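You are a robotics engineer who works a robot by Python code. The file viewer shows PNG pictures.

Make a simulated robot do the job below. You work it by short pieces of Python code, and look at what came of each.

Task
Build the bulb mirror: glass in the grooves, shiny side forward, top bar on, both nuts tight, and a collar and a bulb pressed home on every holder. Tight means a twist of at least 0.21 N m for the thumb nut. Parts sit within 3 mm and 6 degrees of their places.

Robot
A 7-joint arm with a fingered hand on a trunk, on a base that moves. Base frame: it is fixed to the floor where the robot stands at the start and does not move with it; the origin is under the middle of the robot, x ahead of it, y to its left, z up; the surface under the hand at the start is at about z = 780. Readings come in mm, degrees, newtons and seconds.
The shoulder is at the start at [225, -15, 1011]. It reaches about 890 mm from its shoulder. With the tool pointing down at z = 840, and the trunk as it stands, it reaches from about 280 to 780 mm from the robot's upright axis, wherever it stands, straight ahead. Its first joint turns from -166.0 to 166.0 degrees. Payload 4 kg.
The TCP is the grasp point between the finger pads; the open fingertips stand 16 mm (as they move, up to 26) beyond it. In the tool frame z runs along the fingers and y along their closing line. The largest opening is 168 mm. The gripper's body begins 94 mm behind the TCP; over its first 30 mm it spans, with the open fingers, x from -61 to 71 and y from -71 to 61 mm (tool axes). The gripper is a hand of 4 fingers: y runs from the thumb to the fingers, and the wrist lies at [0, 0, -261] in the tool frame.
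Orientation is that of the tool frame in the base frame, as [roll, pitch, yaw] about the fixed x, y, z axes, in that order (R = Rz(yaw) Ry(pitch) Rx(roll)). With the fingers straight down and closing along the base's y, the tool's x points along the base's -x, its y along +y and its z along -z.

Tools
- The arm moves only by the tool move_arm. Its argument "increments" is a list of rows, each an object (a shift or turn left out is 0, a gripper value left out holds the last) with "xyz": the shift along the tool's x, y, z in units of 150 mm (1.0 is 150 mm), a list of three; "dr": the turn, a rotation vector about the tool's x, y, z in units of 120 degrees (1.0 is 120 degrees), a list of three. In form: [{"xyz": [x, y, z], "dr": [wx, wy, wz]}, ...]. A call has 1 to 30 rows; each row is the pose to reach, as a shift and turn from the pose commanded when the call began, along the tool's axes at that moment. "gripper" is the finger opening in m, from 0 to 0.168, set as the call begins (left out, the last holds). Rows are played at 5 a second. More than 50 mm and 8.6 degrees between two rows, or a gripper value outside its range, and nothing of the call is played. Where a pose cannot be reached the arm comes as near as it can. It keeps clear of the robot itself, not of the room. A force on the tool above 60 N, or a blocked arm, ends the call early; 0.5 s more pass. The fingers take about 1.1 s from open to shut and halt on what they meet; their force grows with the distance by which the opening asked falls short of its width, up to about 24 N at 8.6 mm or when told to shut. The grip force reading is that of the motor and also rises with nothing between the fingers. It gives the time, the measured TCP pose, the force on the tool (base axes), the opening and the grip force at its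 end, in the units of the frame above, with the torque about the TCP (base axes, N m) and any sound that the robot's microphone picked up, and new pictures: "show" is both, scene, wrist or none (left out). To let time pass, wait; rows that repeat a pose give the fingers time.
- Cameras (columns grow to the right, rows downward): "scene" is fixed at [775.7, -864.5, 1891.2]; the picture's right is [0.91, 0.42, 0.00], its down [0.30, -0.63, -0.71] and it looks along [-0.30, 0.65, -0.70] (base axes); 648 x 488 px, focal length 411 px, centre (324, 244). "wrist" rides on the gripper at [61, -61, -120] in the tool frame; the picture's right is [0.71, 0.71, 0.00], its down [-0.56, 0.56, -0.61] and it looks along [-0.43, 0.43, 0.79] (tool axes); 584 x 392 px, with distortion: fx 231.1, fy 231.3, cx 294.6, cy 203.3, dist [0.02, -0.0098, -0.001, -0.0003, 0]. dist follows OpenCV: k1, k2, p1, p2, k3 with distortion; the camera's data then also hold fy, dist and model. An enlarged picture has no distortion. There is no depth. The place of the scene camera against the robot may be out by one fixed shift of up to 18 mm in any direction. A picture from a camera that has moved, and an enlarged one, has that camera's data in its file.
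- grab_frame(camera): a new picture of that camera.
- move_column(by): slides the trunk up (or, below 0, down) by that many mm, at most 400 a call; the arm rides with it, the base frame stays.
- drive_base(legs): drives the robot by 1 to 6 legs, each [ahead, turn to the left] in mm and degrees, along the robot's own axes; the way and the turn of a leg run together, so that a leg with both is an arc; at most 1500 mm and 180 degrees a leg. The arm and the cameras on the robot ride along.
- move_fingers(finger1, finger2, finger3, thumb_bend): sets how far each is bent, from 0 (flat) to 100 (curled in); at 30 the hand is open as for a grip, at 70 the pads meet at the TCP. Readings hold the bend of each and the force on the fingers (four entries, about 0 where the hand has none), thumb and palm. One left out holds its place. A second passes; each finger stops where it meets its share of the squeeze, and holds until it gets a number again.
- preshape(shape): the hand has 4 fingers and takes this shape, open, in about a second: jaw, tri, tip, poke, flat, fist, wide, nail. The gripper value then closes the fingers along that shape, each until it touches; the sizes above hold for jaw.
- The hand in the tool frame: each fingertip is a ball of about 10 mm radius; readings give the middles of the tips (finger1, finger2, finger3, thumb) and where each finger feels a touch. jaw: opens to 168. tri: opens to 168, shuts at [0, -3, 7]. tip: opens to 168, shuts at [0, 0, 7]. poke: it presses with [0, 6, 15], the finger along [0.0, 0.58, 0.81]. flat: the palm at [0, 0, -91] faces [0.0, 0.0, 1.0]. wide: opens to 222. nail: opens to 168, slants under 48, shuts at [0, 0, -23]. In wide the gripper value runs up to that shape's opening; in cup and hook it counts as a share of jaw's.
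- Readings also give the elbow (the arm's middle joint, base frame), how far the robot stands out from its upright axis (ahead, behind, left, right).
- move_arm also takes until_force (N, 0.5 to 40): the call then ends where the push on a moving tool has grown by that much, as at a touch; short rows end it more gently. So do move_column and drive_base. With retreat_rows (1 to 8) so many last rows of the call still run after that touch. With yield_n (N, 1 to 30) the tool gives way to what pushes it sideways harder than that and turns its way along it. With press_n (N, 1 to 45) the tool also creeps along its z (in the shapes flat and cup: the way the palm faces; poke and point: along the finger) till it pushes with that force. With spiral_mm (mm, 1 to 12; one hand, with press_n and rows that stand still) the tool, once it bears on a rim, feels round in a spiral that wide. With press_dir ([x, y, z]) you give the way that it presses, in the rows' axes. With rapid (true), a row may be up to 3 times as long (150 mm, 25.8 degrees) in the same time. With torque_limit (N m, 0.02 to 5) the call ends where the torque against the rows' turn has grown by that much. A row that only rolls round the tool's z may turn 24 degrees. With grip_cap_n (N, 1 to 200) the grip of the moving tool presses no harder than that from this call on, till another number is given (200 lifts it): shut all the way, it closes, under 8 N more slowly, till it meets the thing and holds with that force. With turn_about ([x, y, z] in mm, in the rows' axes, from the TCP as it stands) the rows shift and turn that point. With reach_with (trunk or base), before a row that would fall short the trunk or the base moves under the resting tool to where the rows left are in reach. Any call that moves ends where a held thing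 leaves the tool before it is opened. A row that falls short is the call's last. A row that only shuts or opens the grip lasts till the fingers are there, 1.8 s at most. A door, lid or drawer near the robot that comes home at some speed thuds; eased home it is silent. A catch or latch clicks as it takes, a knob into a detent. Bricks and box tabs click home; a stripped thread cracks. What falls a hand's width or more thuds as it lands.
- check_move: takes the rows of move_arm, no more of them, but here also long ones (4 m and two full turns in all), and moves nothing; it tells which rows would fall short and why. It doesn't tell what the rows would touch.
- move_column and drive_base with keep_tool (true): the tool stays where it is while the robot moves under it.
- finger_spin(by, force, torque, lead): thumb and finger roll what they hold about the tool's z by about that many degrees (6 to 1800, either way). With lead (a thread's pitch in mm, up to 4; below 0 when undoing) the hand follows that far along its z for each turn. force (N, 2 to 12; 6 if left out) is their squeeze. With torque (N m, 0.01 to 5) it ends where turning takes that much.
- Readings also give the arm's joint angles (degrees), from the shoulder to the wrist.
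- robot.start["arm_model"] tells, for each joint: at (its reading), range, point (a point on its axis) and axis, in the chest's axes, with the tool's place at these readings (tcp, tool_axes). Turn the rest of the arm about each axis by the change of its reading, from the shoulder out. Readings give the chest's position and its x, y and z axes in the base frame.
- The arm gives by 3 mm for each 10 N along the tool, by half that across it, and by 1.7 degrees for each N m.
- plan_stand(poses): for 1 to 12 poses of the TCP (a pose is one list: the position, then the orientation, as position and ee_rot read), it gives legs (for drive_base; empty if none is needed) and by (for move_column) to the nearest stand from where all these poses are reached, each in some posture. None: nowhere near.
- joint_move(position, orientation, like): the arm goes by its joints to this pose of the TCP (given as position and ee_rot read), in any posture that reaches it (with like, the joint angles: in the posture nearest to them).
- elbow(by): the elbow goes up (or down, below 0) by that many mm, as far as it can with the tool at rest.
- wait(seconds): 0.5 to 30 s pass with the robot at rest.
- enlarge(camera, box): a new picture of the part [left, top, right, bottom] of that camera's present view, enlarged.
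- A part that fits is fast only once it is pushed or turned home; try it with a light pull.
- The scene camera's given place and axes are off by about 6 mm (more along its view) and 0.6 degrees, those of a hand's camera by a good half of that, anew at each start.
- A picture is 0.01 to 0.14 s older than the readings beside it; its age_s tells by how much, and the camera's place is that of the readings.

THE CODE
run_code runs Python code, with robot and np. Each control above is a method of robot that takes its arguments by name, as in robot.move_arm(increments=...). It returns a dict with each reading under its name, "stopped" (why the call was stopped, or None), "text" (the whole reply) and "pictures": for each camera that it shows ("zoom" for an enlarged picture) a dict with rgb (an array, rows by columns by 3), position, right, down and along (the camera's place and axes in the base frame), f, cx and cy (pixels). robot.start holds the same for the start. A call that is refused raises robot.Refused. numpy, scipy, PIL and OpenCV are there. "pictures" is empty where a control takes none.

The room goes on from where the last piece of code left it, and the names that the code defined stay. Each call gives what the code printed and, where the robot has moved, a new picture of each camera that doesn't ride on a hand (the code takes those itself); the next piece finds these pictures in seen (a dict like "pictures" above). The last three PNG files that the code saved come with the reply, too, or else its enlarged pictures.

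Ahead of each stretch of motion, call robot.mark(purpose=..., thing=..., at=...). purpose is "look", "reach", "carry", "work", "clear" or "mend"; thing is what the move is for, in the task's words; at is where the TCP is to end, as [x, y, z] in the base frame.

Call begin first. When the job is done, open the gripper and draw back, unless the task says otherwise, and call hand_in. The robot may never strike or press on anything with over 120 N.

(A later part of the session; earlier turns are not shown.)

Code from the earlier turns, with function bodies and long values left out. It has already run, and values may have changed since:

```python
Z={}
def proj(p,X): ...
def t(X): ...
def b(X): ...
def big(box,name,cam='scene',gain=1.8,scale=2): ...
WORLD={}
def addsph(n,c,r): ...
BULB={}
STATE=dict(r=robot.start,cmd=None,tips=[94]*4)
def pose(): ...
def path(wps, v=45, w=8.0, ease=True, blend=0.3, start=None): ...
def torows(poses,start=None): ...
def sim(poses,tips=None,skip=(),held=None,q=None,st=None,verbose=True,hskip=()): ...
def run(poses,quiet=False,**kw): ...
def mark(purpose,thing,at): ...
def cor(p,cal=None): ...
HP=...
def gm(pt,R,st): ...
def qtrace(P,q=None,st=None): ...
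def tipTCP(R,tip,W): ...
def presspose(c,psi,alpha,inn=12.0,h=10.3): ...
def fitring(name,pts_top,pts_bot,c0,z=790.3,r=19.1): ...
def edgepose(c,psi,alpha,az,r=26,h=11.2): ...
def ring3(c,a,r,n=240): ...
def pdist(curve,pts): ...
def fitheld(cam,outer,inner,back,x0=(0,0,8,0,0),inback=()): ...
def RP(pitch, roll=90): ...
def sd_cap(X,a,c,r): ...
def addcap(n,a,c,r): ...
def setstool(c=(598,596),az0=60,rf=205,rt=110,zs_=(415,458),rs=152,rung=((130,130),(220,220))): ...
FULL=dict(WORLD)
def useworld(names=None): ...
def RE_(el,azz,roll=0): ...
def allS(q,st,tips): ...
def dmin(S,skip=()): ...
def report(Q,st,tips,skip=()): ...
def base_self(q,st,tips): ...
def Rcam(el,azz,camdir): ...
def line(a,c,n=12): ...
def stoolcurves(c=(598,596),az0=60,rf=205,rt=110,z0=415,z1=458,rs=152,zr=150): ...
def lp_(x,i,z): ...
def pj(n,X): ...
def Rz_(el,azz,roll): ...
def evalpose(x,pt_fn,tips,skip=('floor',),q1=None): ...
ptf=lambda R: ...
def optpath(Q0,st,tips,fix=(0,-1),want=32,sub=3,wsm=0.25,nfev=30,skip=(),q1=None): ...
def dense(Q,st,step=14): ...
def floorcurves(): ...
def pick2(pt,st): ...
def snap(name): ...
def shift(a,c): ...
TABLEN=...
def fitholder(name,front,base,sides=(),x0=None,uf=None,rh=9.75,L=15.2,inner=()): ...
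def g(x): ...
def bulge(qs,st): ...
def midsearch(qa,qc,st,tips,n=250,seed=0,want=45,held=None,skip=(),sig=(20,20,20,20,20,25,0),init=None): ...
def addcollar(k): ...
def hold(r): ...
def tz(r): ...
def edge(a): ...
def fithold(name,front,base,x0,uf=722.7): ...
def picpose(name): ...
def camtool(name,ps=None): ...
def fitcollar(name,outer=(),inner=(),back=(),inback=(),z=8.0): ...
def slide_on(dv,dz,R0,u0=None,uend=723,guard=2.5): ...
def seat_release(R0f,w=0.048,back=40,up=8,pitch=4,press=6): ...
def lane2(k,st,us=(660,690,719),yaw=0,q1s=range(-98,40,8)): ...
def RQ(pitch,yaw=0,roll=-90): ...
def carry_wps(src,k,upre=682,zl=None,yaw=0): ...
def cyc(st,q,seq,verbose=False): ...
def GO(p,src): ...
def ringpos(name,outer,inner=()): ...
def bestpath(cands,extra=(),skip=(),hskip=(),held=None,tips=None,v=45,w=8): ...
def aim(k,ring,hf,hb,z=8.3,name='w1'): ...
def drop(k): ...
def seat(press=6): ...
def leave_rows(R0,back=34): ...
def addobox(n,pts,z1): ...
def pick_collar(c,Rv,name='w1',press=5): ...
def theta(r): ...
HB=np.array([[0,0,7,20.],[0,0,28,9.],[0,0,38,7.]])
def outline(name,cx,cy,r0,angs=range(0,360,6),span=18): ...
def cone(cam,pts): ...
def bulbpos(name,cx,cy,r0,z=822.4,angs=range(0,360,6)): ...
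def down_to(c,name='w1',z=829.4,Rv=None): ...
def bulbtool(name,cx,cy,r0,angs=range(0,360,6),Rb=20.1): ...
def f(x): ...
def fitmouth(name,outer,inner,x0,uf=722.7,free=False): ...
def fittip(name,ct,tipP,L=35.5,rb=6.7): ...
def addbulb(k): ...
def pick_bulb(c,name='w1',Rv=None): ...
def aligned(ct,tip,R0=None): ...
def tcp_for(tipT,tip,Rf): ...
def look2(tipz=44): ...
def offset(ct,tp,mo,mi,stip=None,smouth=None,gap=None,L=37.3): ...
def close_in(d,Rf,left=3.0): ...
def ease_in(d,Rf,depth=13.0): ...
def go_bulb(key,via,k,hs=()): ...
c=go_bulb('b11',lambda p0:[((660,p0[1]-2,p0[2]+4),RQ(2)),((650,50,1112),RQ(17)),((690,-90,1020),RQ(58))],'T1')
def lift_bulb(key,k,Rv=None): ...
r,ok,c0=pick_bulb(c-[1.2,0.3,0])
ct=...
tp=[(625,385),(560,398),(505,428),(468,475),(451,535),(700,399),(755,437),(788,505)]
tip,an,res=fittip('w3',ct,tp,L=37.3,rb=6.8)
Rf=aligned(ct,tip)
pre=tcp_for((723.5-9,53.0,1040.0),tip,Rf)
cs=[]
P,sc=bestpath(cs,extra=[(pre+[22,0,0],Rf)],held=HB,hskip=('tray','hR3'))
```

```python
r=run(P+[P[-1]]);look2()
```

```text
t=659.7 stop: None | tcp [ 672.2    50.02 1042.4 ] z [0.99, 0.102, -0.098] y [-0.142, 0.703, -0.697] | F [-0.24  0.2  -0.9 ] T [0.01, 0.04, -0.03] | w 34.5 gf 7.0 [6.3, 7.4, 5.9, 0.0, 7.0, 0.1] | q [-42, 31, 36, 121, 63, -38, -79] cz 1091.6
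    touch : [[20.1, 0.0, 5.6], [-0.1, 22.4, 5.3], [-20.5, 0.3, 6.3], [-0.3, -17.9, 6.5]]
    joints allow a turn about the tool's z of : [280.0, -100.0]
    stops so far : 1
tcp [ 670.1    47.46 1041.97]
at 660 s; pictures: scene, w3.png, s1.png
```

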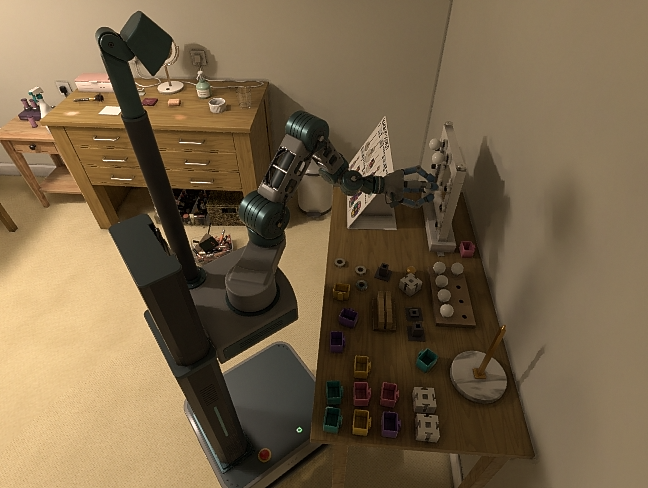

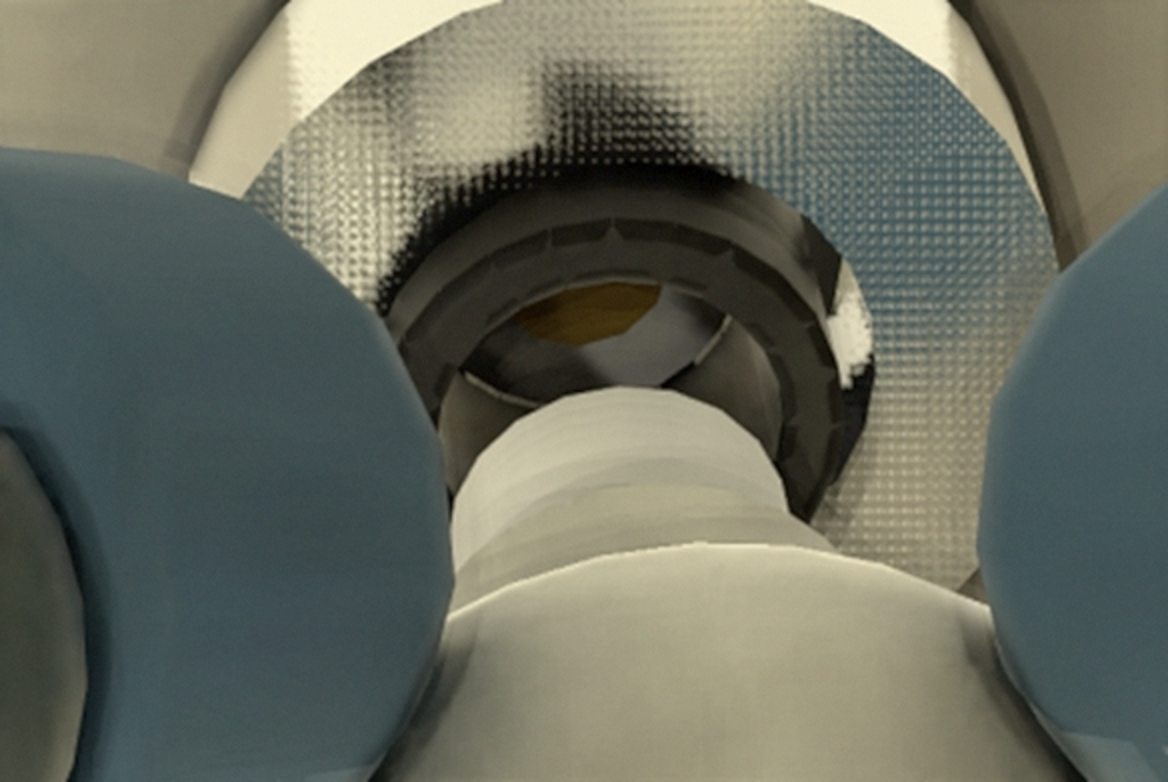

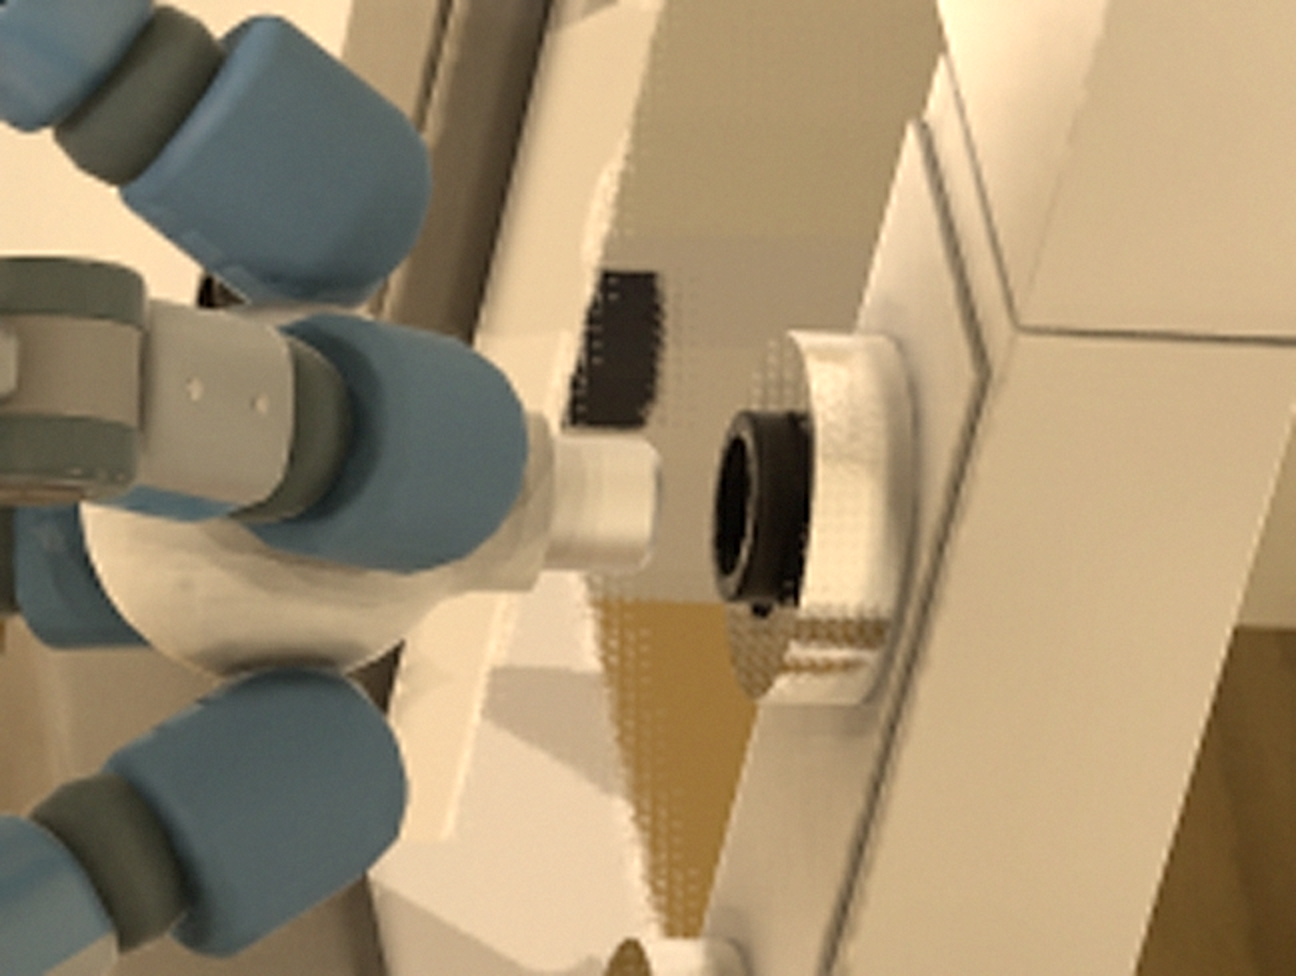

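```python
tp=[(625,387),(560,399),(505,429),(468,475),(451,535),(700,401),(755,439),(788,505)]
d=offset(ct,tp,[(612,219),(548,230),(490,258),(425,312),(730,245),(800,297),(838,370)],[(612,282),(525,305),(468,355),(440,415),(700,298),(755,345),(781,420)],(642,502),(736,506))
```

```text
tilt [ 0.2 -8. ] tip [ 713.77   50.25 1039.17] d [ 9.92  1.58 -0.86] mouth [ 723.68   51.84 1038.3 ] res [-0.01 -0.03 -0.   -0.04  0.06  0.04  0.    0.12  0.05 -0.   -0.09  0.12  0.12  0.02 -0.06 -0.23]
at 660 s; pictures: none, as the robot has not moved
```

```python
r=close_in(d,Rf);look2()
```

```text
t=660.8 stop: None | tcp [ 676.73   51.67 1042.4 ] z [0.99, 0.105, -0.099] y [-0.144, 0.696, -0.704] | F [-0.28  0.11 -0.3 ] T [0.01, 0.01, 0.02] | w 34.4 gf 6.6 [6.3, 7.3, 5.9, 0.1, 6.9, 0.0] | q [-41, 31, 37, 120, 62, -38, -80] cz 1091.6
    touch : [[19.5, -0.4, 5.9], [-0.5, 21.6, 6.5], [-20.2, -0.4, 5.9], [0.3, -17.8, 5.9]]
    joints allow a turn about the tool's z of : [280.0, -100.0]
    stops so far : 1
tcp [ 677.28   49.97 1041.6 ]
at 661 s; pictures: scene, w3.png, s1.png
```

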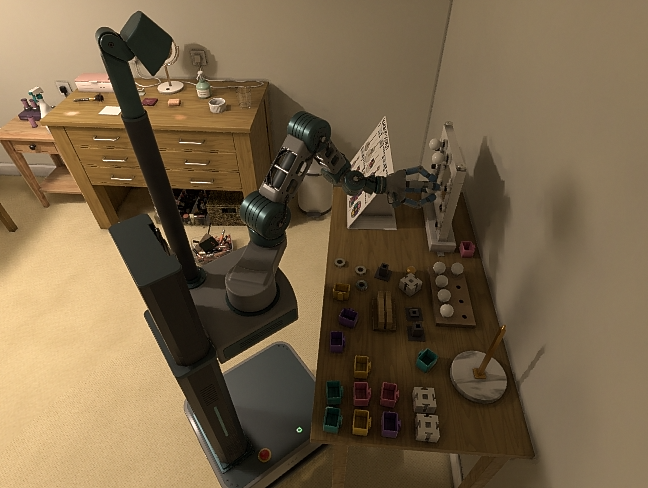

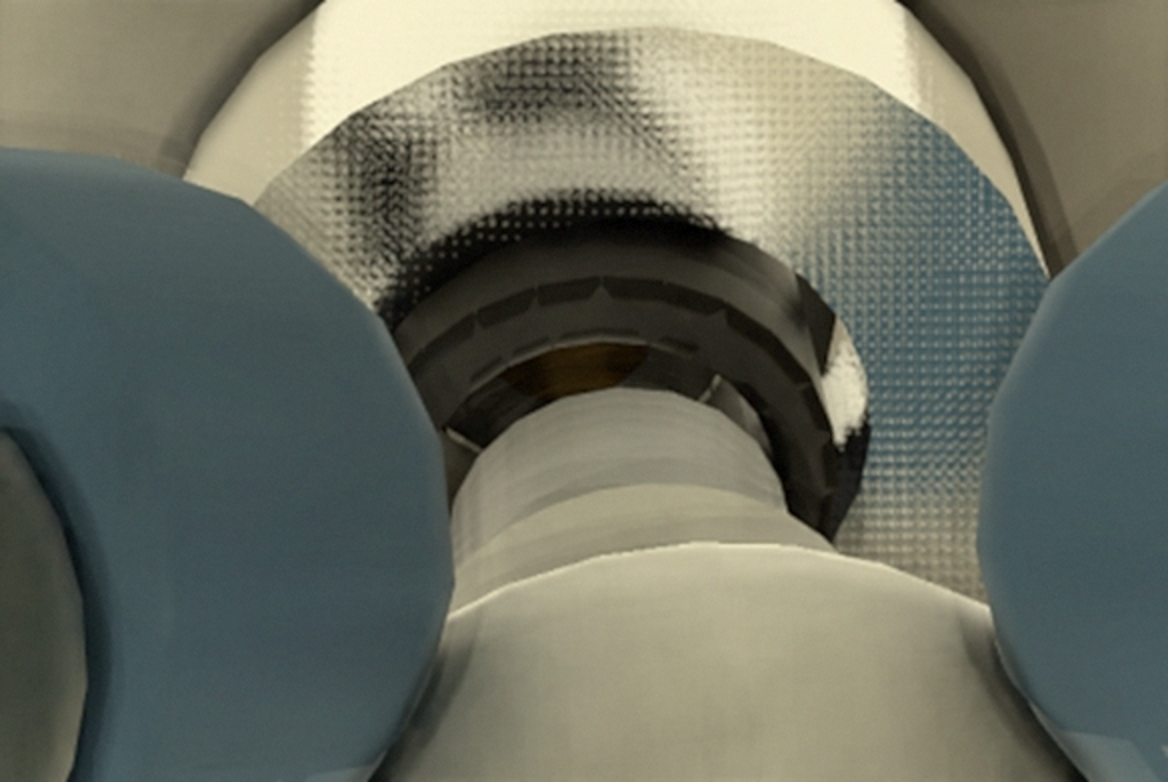

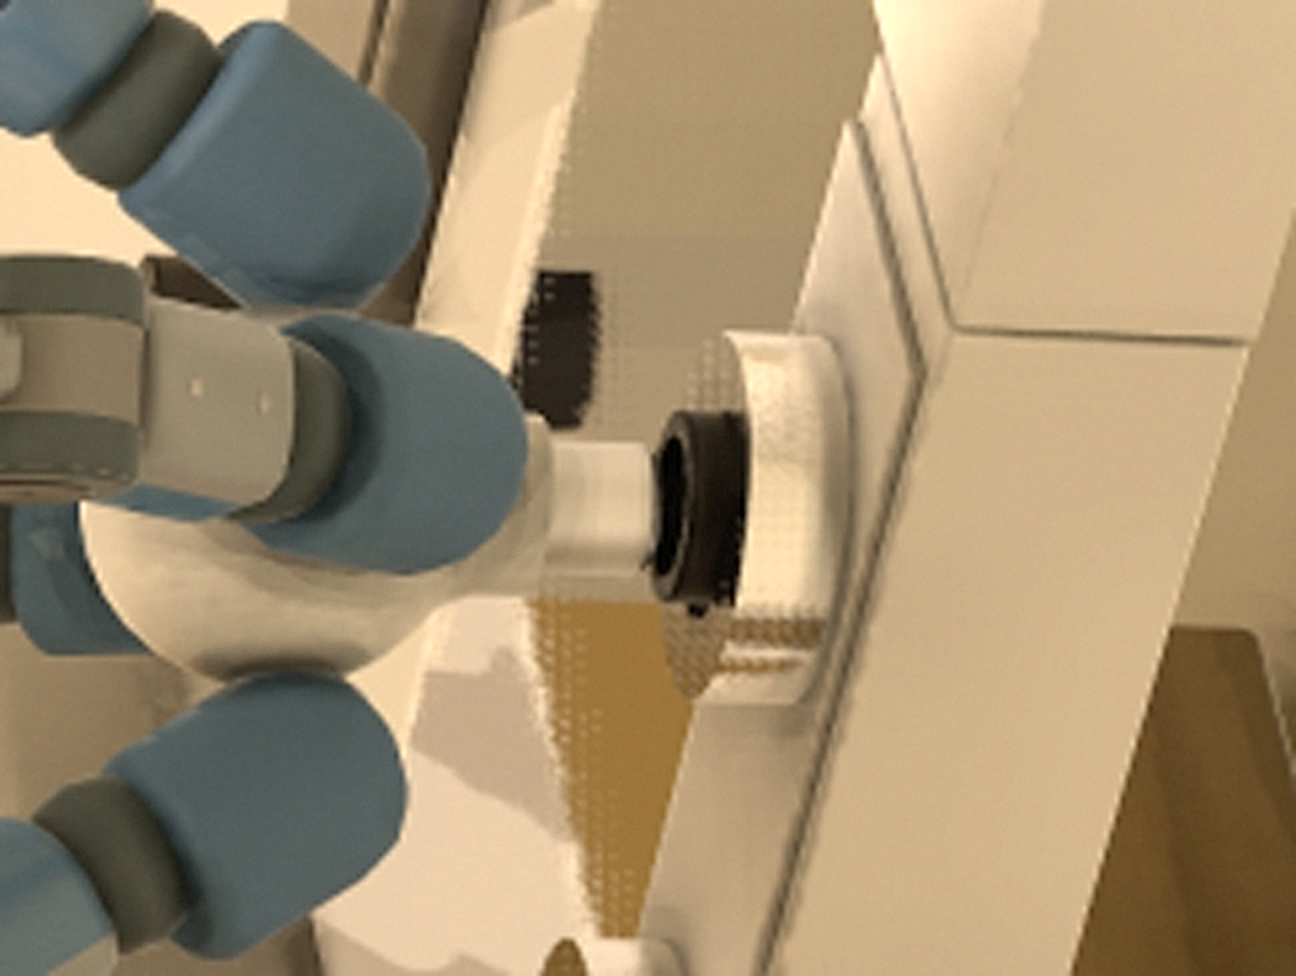

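```python
d=offset(ct,tp,[(602,277),(537,289),(475,316),(412,360),(723,302),(800,365),(832,440)],[(602,342),(510,368),(448,425),(690,358),(745,402),(768,445)],(640,507.5),(673,506))
if np.abs(d[1:]).max()<2:
    r=ease_in(d,Rf,depth=14);print(r.get('heard'));look2()
```

```text
tilt [ 0.2 -8. ] tip [ 720.95   52.69 1038.81] d [3.3  0.39 0.35] mouth [ 724.25   53.09 1039.15] res [-0.04 -0.02 -0.02 -0.11  0.    0.02  0.03  0.12  0.08  0.03  0.11  0.1   0.06 -0.05 -0.18]
t=663.4 stop: stopped in row 9: the force on the tool changed by as much as was asked; the commanded pose now lies on the row's line, as far along as the tool got | tcp [ 690.91   52.75 1041.  ] z [0.991, 0.098, -0.095] y [-0.136, 0.7, -0.701] | F [-1.34  0.42 -0.3 ] T [-0.01, 0.0, -0.03] | w 34.1 gf 6.9 [6.7, 7.7, 6.3, 0.0, 6.0, 0.1] | q [-39, 30, 38, 118, 61, -38, -82] cz 1091.6
    touch : [[19.9, 0.2, 6.5], [-0.3, 22.0, 6.0], [-20.2, 0.3, 6.3], [0.8, -17.5, 5.7]]
    joints allow a turn about the tool's z of : [280.0, -100.0]
    heard : snap
    stops so far : 1
    stopped in row 9 : the force on the tool changed by as much as was asked; the commanded pose now lies on the row's line, as far along as the tool got
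snap
tcp [ 690.91   52.15 1042.32]
at 663 s; pictures: scene, w3.png, s1.png
```

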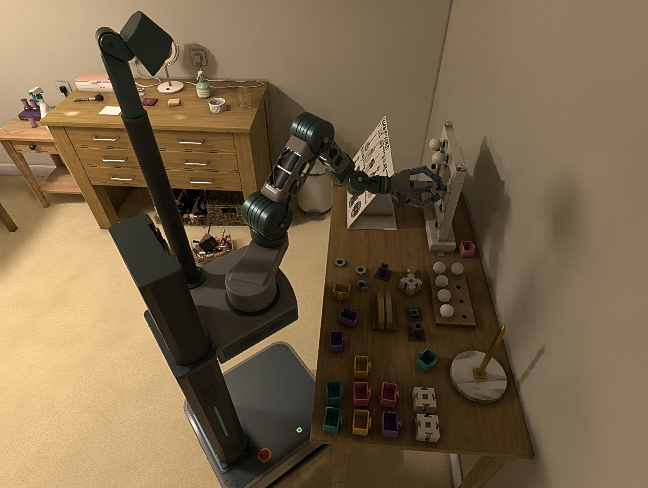

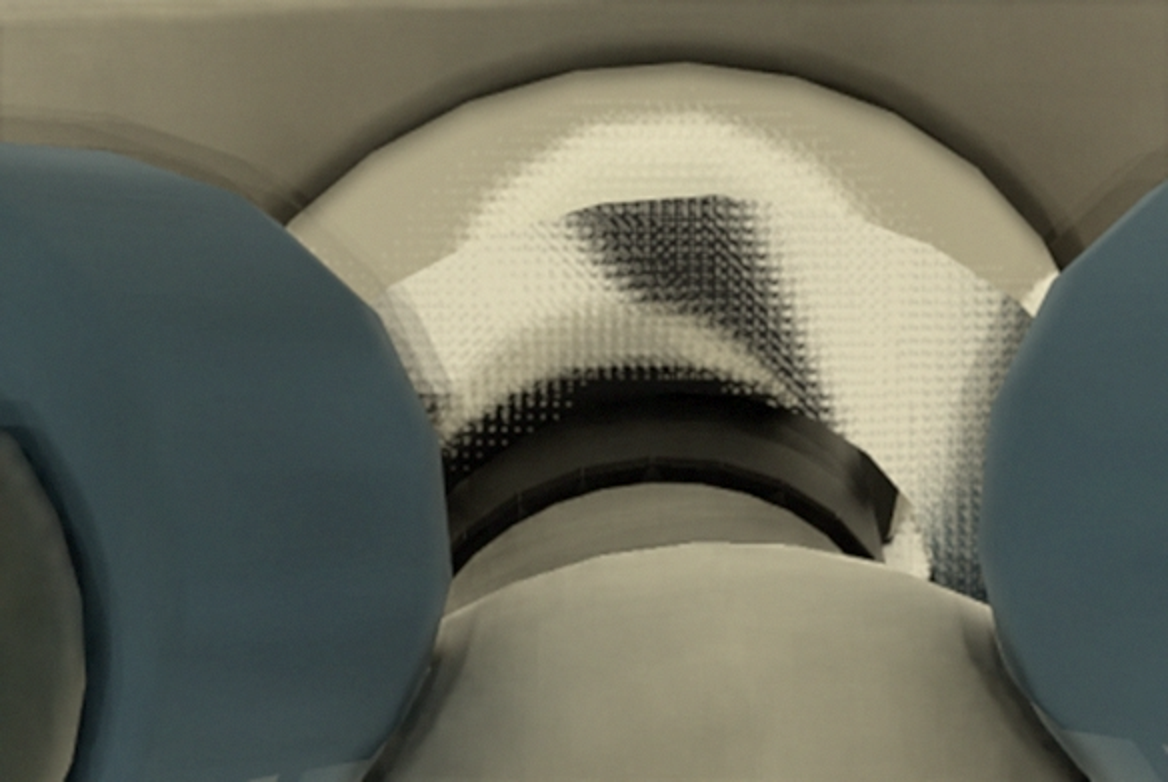

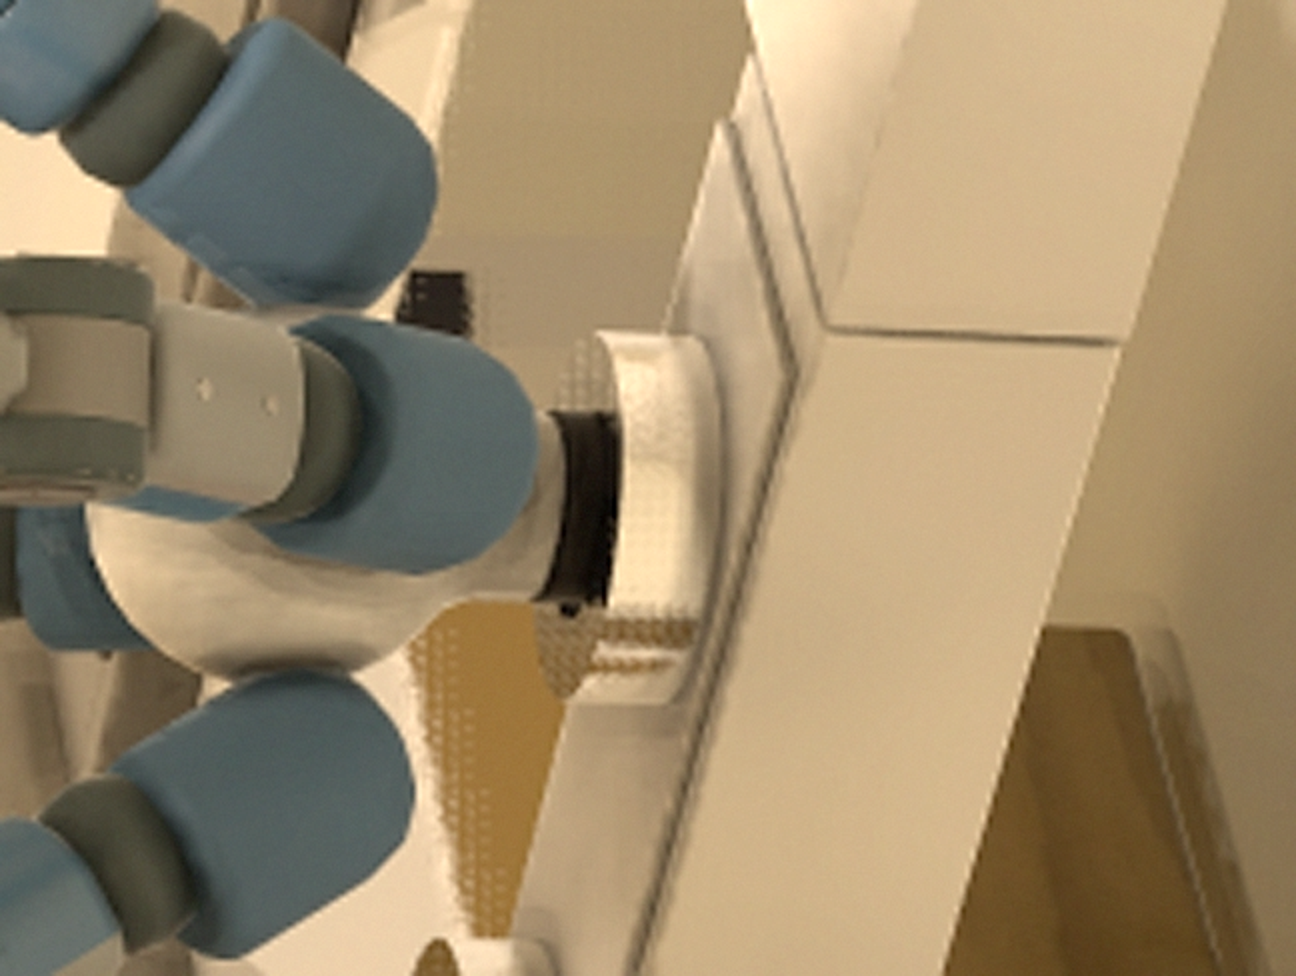

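```python
def addbulb(k):
    cz={'R3':(52.8,1039.0),'R2':(52.5,959.5),'R1':(52.8,880)}.get(k,HP[k])
    addsph('B'+k,(697.5,cz[0],cz[1]),20.5); FULL['B'+k]=WORLD['B'+k]; TABLEN.append('B'+k)
addbulb('R3');print(t(picpose('w3')[0]+picpose('w3')[1]@ct))
Rn=pose()[1]
c=go_bulb('b10',lambda p0:[((655,p0[1]-3,p0[2]+2),Rn),((660,0,1035),RQ(25,4)),((715,-85,975),RQ(65))],'R3')
```

```text
[ 697.31   54.63 1039.67]
sim rows 17 err 0.0002 margin 16 arm (62.7, 'wall', 19, 15) hand (21.1, 'b10', 37, 16) held  q [11, 12, 59, 52, 0, 69, -118]
sim rows 12 err 0.0002 margin 16 arm (62.7, 'wall', 19, 10) hand (5.4, 'BR3', 27, 0) held  q [11, 12, 59, 52, 0, 69, -118]
sim rows 5 err 0.0001 margin 19 arm (65.8, 'card', 23, 0) hand (4.1, 'BR3', 7, 0) held  q [-41, 30, 29, 127, 57, -33, -84]
NOT RUN
at 663 s; pictures: none, as the robot has not moved
```

```python
c=go_bulb('b10',lambda p0:[((647,p0[1]-3,p0[2]+2),Rn),((652,-10,1035),RQ(25,4)),((715,-88,975),RQ(65))],'R3')
```

```text
sim rows 17 err 0.0002 margin 14 arm (62.7, 'wall', 19, 15) hand (21.1, 'b10', 37, 16) held  q [11, 12, 59, 52, 0, 69, -118]
sim rows 12 err 0.0002 margin 14 arm (62.7, 'wall', 19, 10) hand (13.8, 'BR3', 27, 0) held  q [11, 12, 59, 52, 0, 69, -118]
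sim rows 5 err 0.0000 margin 19 arm (65.8, 'card', 23, 0) hand (4.1, 'BR3', 7, 0) held  q [-43, 31, 30, 127, 60, -34, -81]
t=667.7 stop: None | tcp [ 781.54 -104.08  864.8 ] z [-0.007, -0.005, -1.0] y [-0.708, 0.706, 0.002] | F [ 0.69 -0.16 -0.5 ] T [-0.01, -0.04, 0.0] | w 52.3 gf 0.2 [0.1, 0.1, 0.0, 0.1, 0.1, 0.0] | q [11, 11, 59, 52, 0, 69, -118] cz 1091.6
    joints allow a turn about the tool's z of : [290.0, -60.0]
    stops so far : 1
[ 783.04 -104.3   865.87]
by size [ 785.38 -105.39  823.8 ] by height [ 785.37 -104.65  822.4 ] inliers 54 60 R 20.17
at 668 s; pictures: scene, w1.png
```

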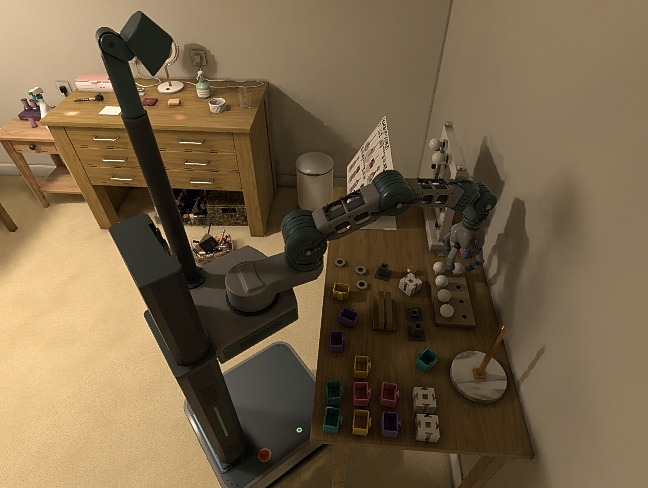

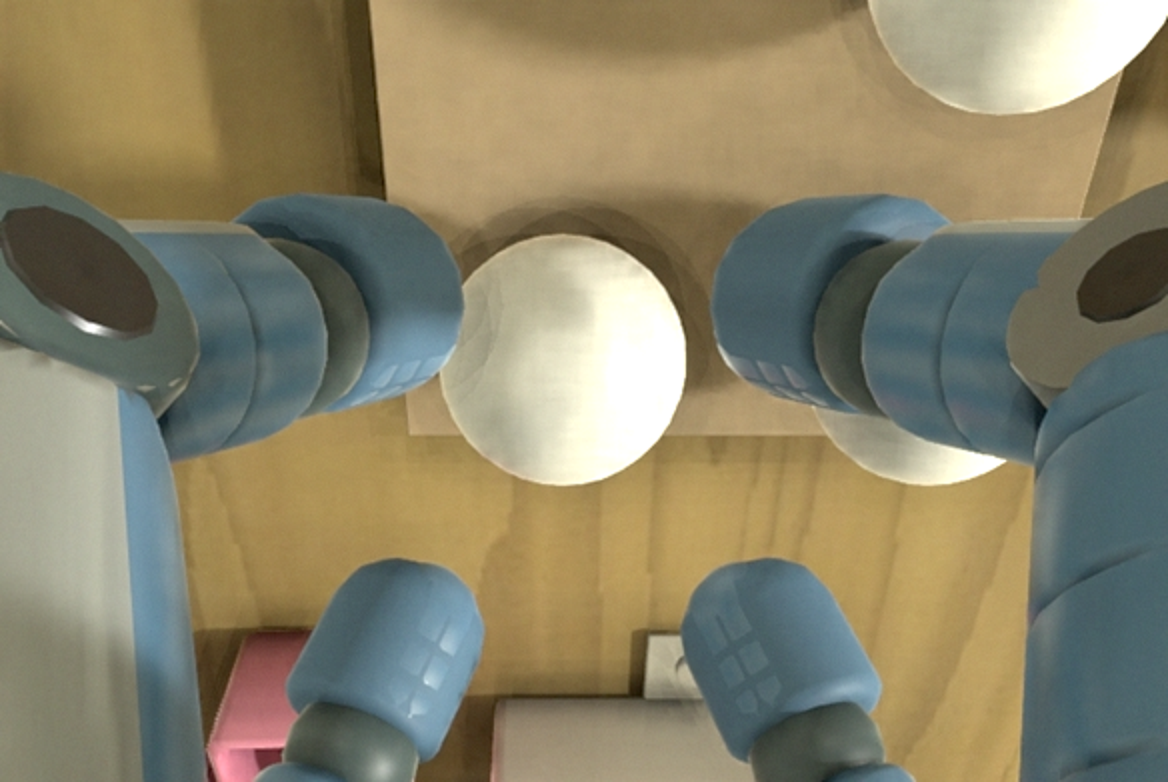

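```python
r,ok,c0=pick_bulb(c+[0.2,-0.6,0]);print(ok)
if ok: ct=lift_bulb('b10','R2')
```

```text
bulb in tool [0.97 0.55 7.2 ] inliers 60 60
t=670.3 stop: None | tcp [ 786.76 -104.74  829.3 ] z [0.006, 0.006, -1.0] y [-0.708, 0.706, 0.0] | F [ 0.06 -0.13  0.5 ] T [-0.01, 0.0, -0.04] | w 34.5 gf 5.0 [4.6, 5.0, 2.8, 0.0, 5.9, 0.0] | q [12, 11, 62, 53, -1, 64, -117] cz 1091.6
    mean force : [0.27, 0.07, 0.19]
    touch : [[20.0, 0.5, 6.1], [0.2, 20.6, 6.3], [-19.9, -0.4, 5.6], [0.5, -19.0, 5.8]]
    joints allow a turn about the tool's z of : [290.0, -60.0]
    stops so far : 1
    fingertips [[28.0, 0.1, 7.7], [0.1, 28.4, 7.0], [-26.8, -0.1, 6.0], [0.5, -26.7, 7.1]]
True
t=671.6 stop: None | tcp [ 789.14 -105.24  865.2 ] z [-0.004, -0.001, -1.0] y [-0.708, 0.706, 0.002] | F [ 0.84 -0.33 -0.3 ] T [0.03, 0.02, 0.02] | w 33.3 gf 6.6 [6.1, 7.5, 5.0, 0.0, 7.8, 0.0] | q [12, 10, 60, 50, 0, 70, -118] cz 1091.6
    touch : [[20.4, 0.0, 7.2], [-1.1, 21.3, 7.1], [-20.0, 0.2, 5.9], [0.3, -19.0, 6.8]]
    joints allow a turn about the tool's z of : [330.0, -60.0]
    stops so far : 1
bulb in tool [0.42 1.93 7.27] inliers 42 60
at 672 s; pictures: scene, w2.png, w3.png
```

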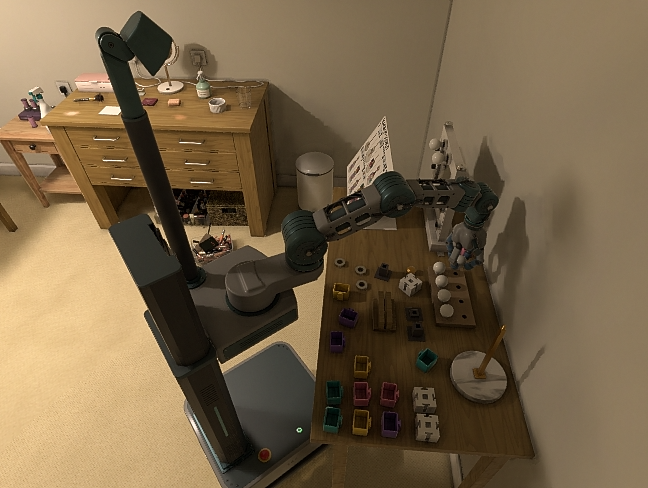

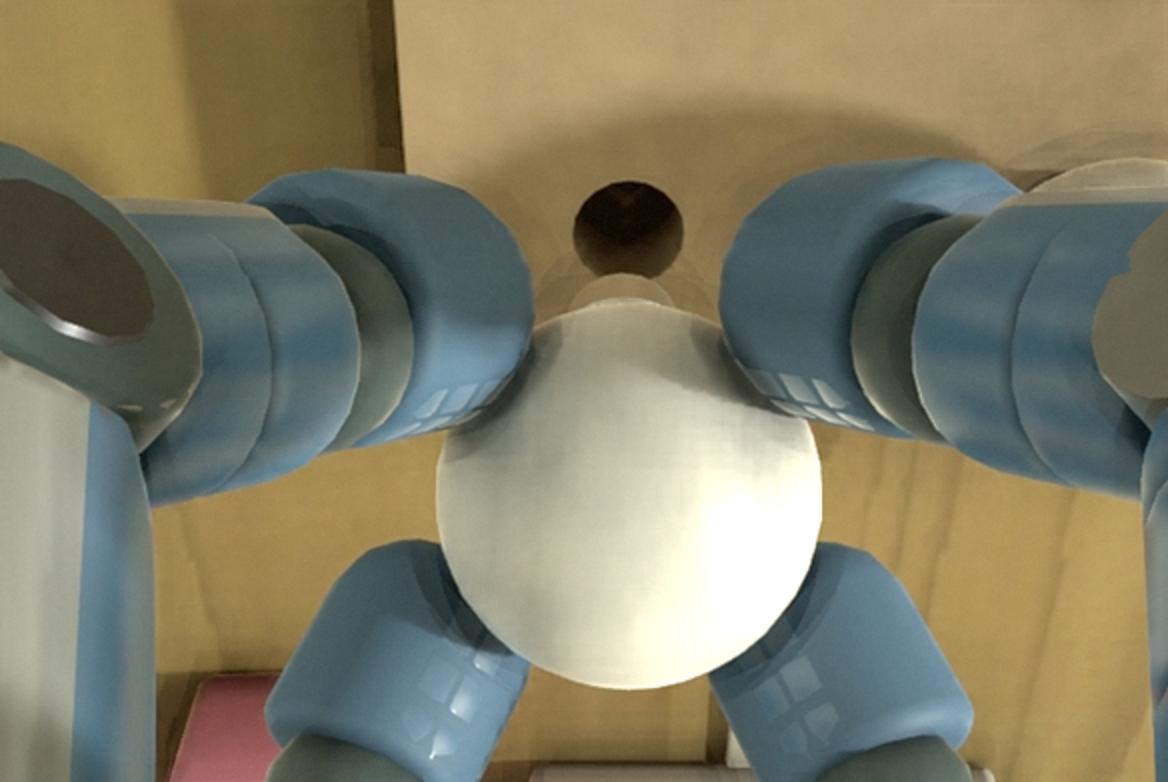

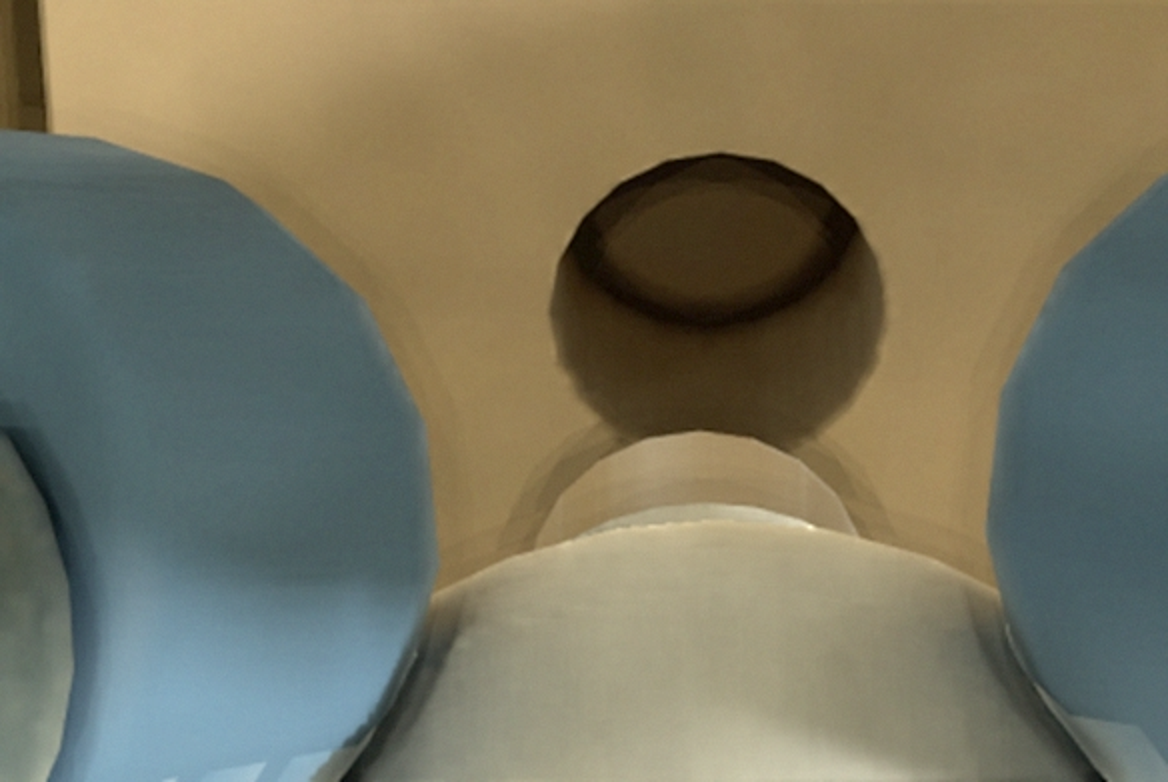

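```python
tp=[(700,430),(640,440),(595,462),(558,498),(535,545),(752,438),(800,461),(838,495),(858,535)]
tip,an,res=fittip('w3',ct,tp,L=37.3,rb=6.8);print(tip,an,res)
Rf=aligned(ct,tip);pre=tcp_for((723.5-9,52.8,959.3),tip,Rf);print(pre,t(Rf[:,2]))
cs=[]
for w1 in [((770,-102,895),RQ(86))]:
  for w2 in [((690,-70,935),RQ(55)),((700,-75,940),RQ(55)),((680,-60,930),RQ(45))]:
    for w3 in [((648,20,958),RQ(14,2)),((650,15,955),RQ(18,2)),((645,30,955),RQ(10,2))]:
        cs.append([w1,w2,w3,(pre+[-14,0,0],Rf),(pre,Rf)])
P,sc=bestpath(cs,extra=[(pre+[22,0,0],Rf)],held=HB,hskip=('tray','hR2'))
s=sim(P+[(b(pre+[20,0,0]),Rf)],hskip=('tray',));s=sim(P,held=HB,hskip=('hR2',))
```

```text
[ 0.67  1.7  44.57] [ 0.4 -0.4] [ 0.6  0.7 -0.3 -0.8 -1.8  0.9  0.8 -1.7 -1.8]
[669.94  51.66 960.96] [1.   0.01 0.  ]
-0.5 14 (2, 2, (21.8, 'card', 28, 12), (36.4, 'card', 23, 13), [-43, 31, 65, 101, 79, -37, -63])
-0.5 14 (2, 2, (21.8, 'card', 28, 12), (36.4, 'card', 23, 13), [-43, 31, 65, 101, 79, -37, -63])
-0.6 14 (1, 1, (21.8, 'card', 28, 12), (36.4, 'card', 23, 13), [-42, 30, 65, 101, 79, -37, -63])
sim rows 15 err 0.0002 margin 2 arm (32.9, 'card', 23, 14) hand (20.2, 'hR2', 17, 14) held  q [-43, 31, 65, 101, 79, -37, -63]
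sim rows 14 err 0.0002 margin 2 arm (36.4, 'card', 23, 13) hand (21.8, 'card', 28, 12) held (12.1, 'kR2', 2, 13) q [-46, 32, 65, 103, 81, -36, -60]
at 672 s; pictures: none, as the robot has not moved
```

```python
cs=[]
for w1 in [((770,-104,895),RQ(86)),((760,-125,900),RQ(84))]:
  for w2 in [((u,v,z),RQ(p,y)) for u in (660,700) for v in (-130,-90) for z in (910,960) for p in (30,50,65) for y in (0,15)]:
    for w3 in [((648,10,955),RQ(12,4)),((645,25,950),RQ(25,4)),((650,-20,955),RQ(3,4))]:
        cs.append([w1,w2,w3,(pre+[-14,0,0],Rf),(pre,Rf)])
P,sc=bestpath(cs,extra=[(pre+[22,0,0],Rf)],held=HB,hskip=('tray','hR2'))
Q,e=qtrace(P);print(np.round(Q).astype(int));print([np.round(t(p[0])).tolist() for p in P])
print(robot.check_move(increments=torows(P))['text'][:500])
```

```text
9.0 16 (7, 12, (22.2, 'card', 28, 14), (36.4, 'card', 23, 15), [-60, 54, 66, 90, 68, -40, -77])
8.9 16 (7, 12, (22.2, 'card', 28, 14), (36.4, 'card', 23, 15), [-60, 54, 66, 90, 68, -40, -77])
8.3 16 (7, 11, (22.2, 'card', 28, 14), (36.4, 'card', 23, 15), [-58, 52, 66, 91, 69, -40, -76])
[[  12   10   60   50    0   70 -118]
 [  10   13   52   63    2   63 -119]
 [   7   17   41   79    3   54 -122]
 [   4   19   33   93    3   41 -124]
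 [   1   22   27  105    3   28 -126]
 [  -1   24   22  115    3   15 -128]
 [  -4   25   18  125    3    2 -130]
 [  -7   26   17  132    5  -11 -129]
 [ -11   28   18  137    9  -24 -125]
 [ -18   31   21  140   17  -36 -117]
 [ -28   38   28  138   29  -46 -105]
 [ -41   48   38  132   44  -52  -91]
 [ -56   60   49  122   58  -54  -77]
 [ -66   67   59  110   69  -52  -69]
 [ -67   62   63  100   71  -44  -70]
 [ -66   57   66   93   72  -39  -73]
 [ -63   56   66   92   70  -39  -74]]
[[778.0, -113.0, 879.0], [759.0, -123.0, 899.0], [746.0, -117.0, 902.0], [734.0, -110.0, 904.0], [721.0, -102.0, 906.0], [709.0, -95.0, 909.0], [699.0, -86.0, 913.0], [690.0, -75.0, 919.0], [682.0, -64.0, 927.0], [674.0, -53.0, 934.0], [666.0, -42.0, 941.0], [658.0, -31.0, 948.0], [651.0, -15.0, 955.0], [654.0, 25.0, 959.0], [657.0, 51.0, 961.0], [670.0, 52.0, 961.0]]
every row is in reach
fingertips at the last pose, as now bent (base frame): [[617.0, 279.0, 943.0], [602.0, 315.0, 942.0], [601.0, 314.0, 981.0], [616.0, 280.0, 981.0]]
at 672 s; pictures: scene
```

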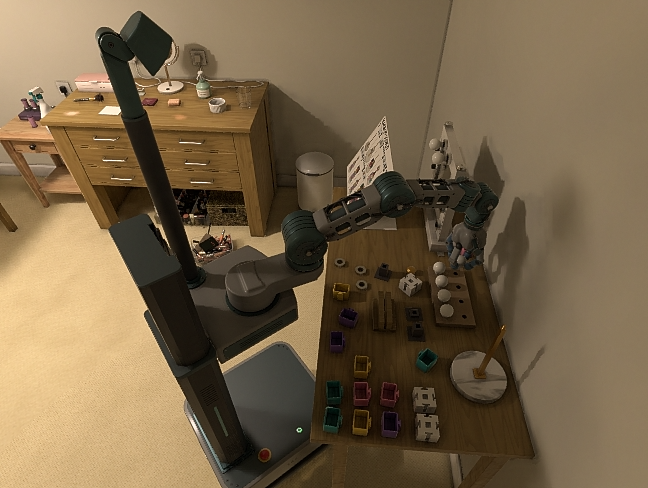

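```python
s=sim(P,held=HB,hskip=('hR2',))
r=run(P+[P[-1]]);look2()
```

```text
sim rows 16 err 0.0002 margin 7 arm (36.4, 'card', 23, 15) hand (22.2, 'card', 28, 14) held (12.1, 'kR2', 2, 15) q [-63, 56, 66, 92, 70, -39, -74]
t=675.5 stop: None | tcp [667.45  52.96 963.4 ] z [1.0, 0.002, 0.005] y [0.002, 0.705, -0.71] | F [-0.5  -0.45  0.2 ] T [0.01, 0.02, 0.0] | w 33.5 gf 6.6 [6.7, 7.2, 5.9, 0.0, 7.1, 0.0] | q [-64, 56, 66, 92, 71, -38, -74] cz 1092.9
    touch : [[19.9, -0.2, 5.8], [-0.4, 20.8, 6.5], [-20.0, -0.1, 5.7], [0.0, -18.6, 7.3]]
    joints allow a turn about the tool's z of : [290.0, -110.0]
    stops so far : 1
tcp [667.36  53.13 961.65]
at 675 s; pictures: scene, w3.png, s1.png
```

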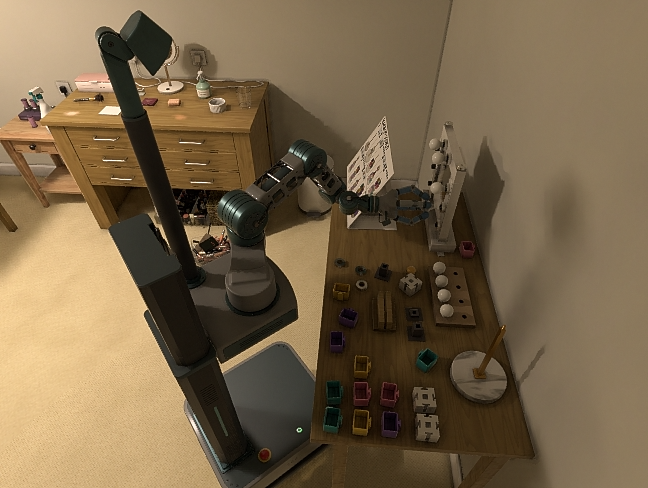

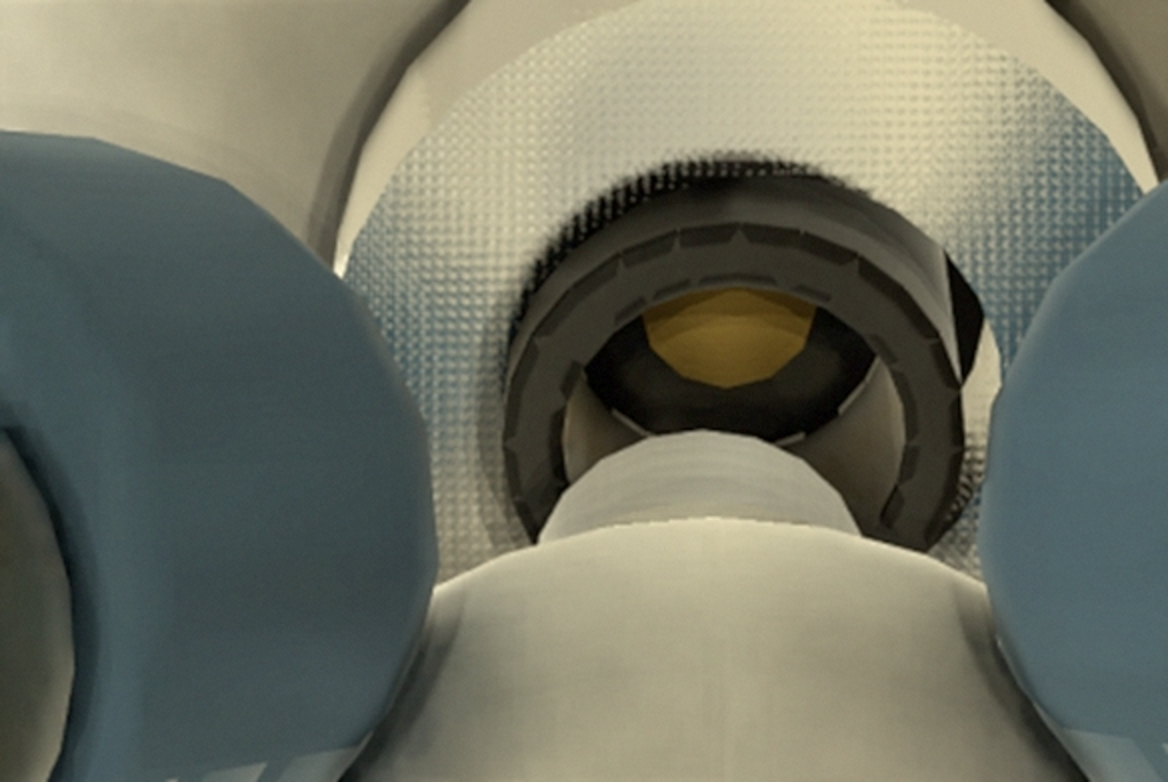

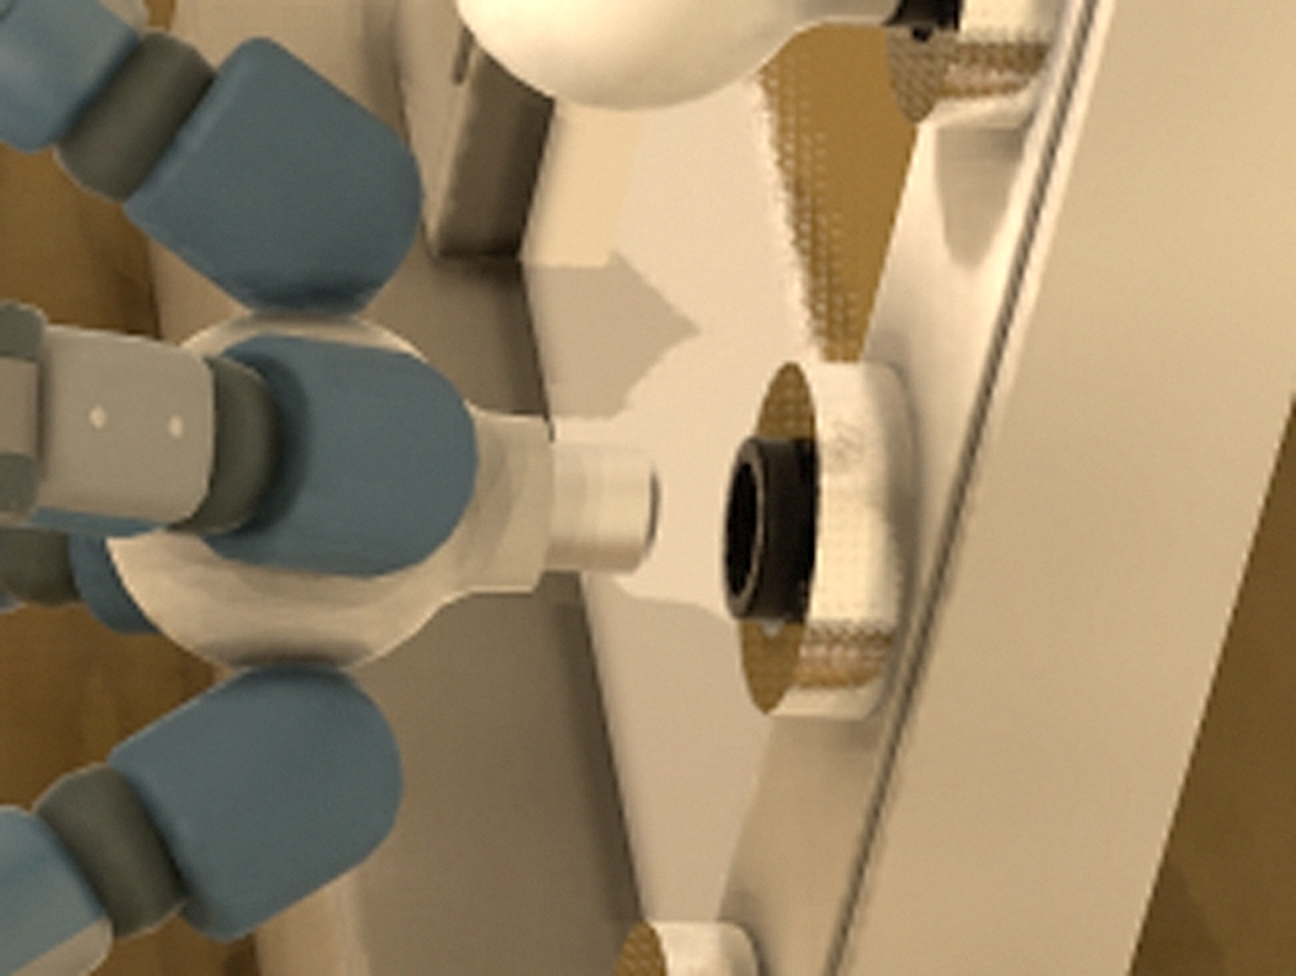

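```python
tp=[(703,429),(643,439),(597,461),(560,497),(538,543),(755,437),(802,460),(840,494),(861,535)]
d=offset(ct,tp,[(740,223),(680,231),(618,256),(538,333),(504,445),(803,232),(860,257),(935,335),(964,450)],[(738,287),(650,308),(585,370),(563,440),(820,310),(878,360),(904,440)],(641,508),(746,528))
r=close_in(d,Rf);look2()
```

```text
tilt [ 0.6 -0.3] tip [711.93  54.03 959.97] d [11.43 -0.34 -1.7 ] mouth [723.36  53.69 958.27] res [-0.04 -0.02 -0.02 -0.01 -0.07 -0.03 -0.01  0.02 -0.05  0.08  0.04  0.   -0.07  0.11  0.06 -0.03 -0.03 -0.12]
t=676.6 stop: None | tcp [677.49  52.24 960.8 ] z [1.0, 0.013, -0.006] y [-0.014, 0.711, -0.703] | F [ 0.26  0.11 -1.3 ] T [-0.02, -0.01, 0.0] | w 33.5 gf 6.8 [6.6, 7.2, 5.9, 0.0, 7.1, 0.0] | q [-62, 55, 66, 92, 69, -40, -75] cz 1092.9
    touch : [[19.8, -0.5, 6.8], [0.6, 20.8, 7.4], [-19.9, 0.0, 6.5], [0.3, -19.1, 7.0]]
    joints allow a turn about the tool's z of : [290.0, -110.0]
    stops so far : 1
tcp [676.26  51.45 961.54]
at 677 s; pictures: scene, w3.png, s1.png
```

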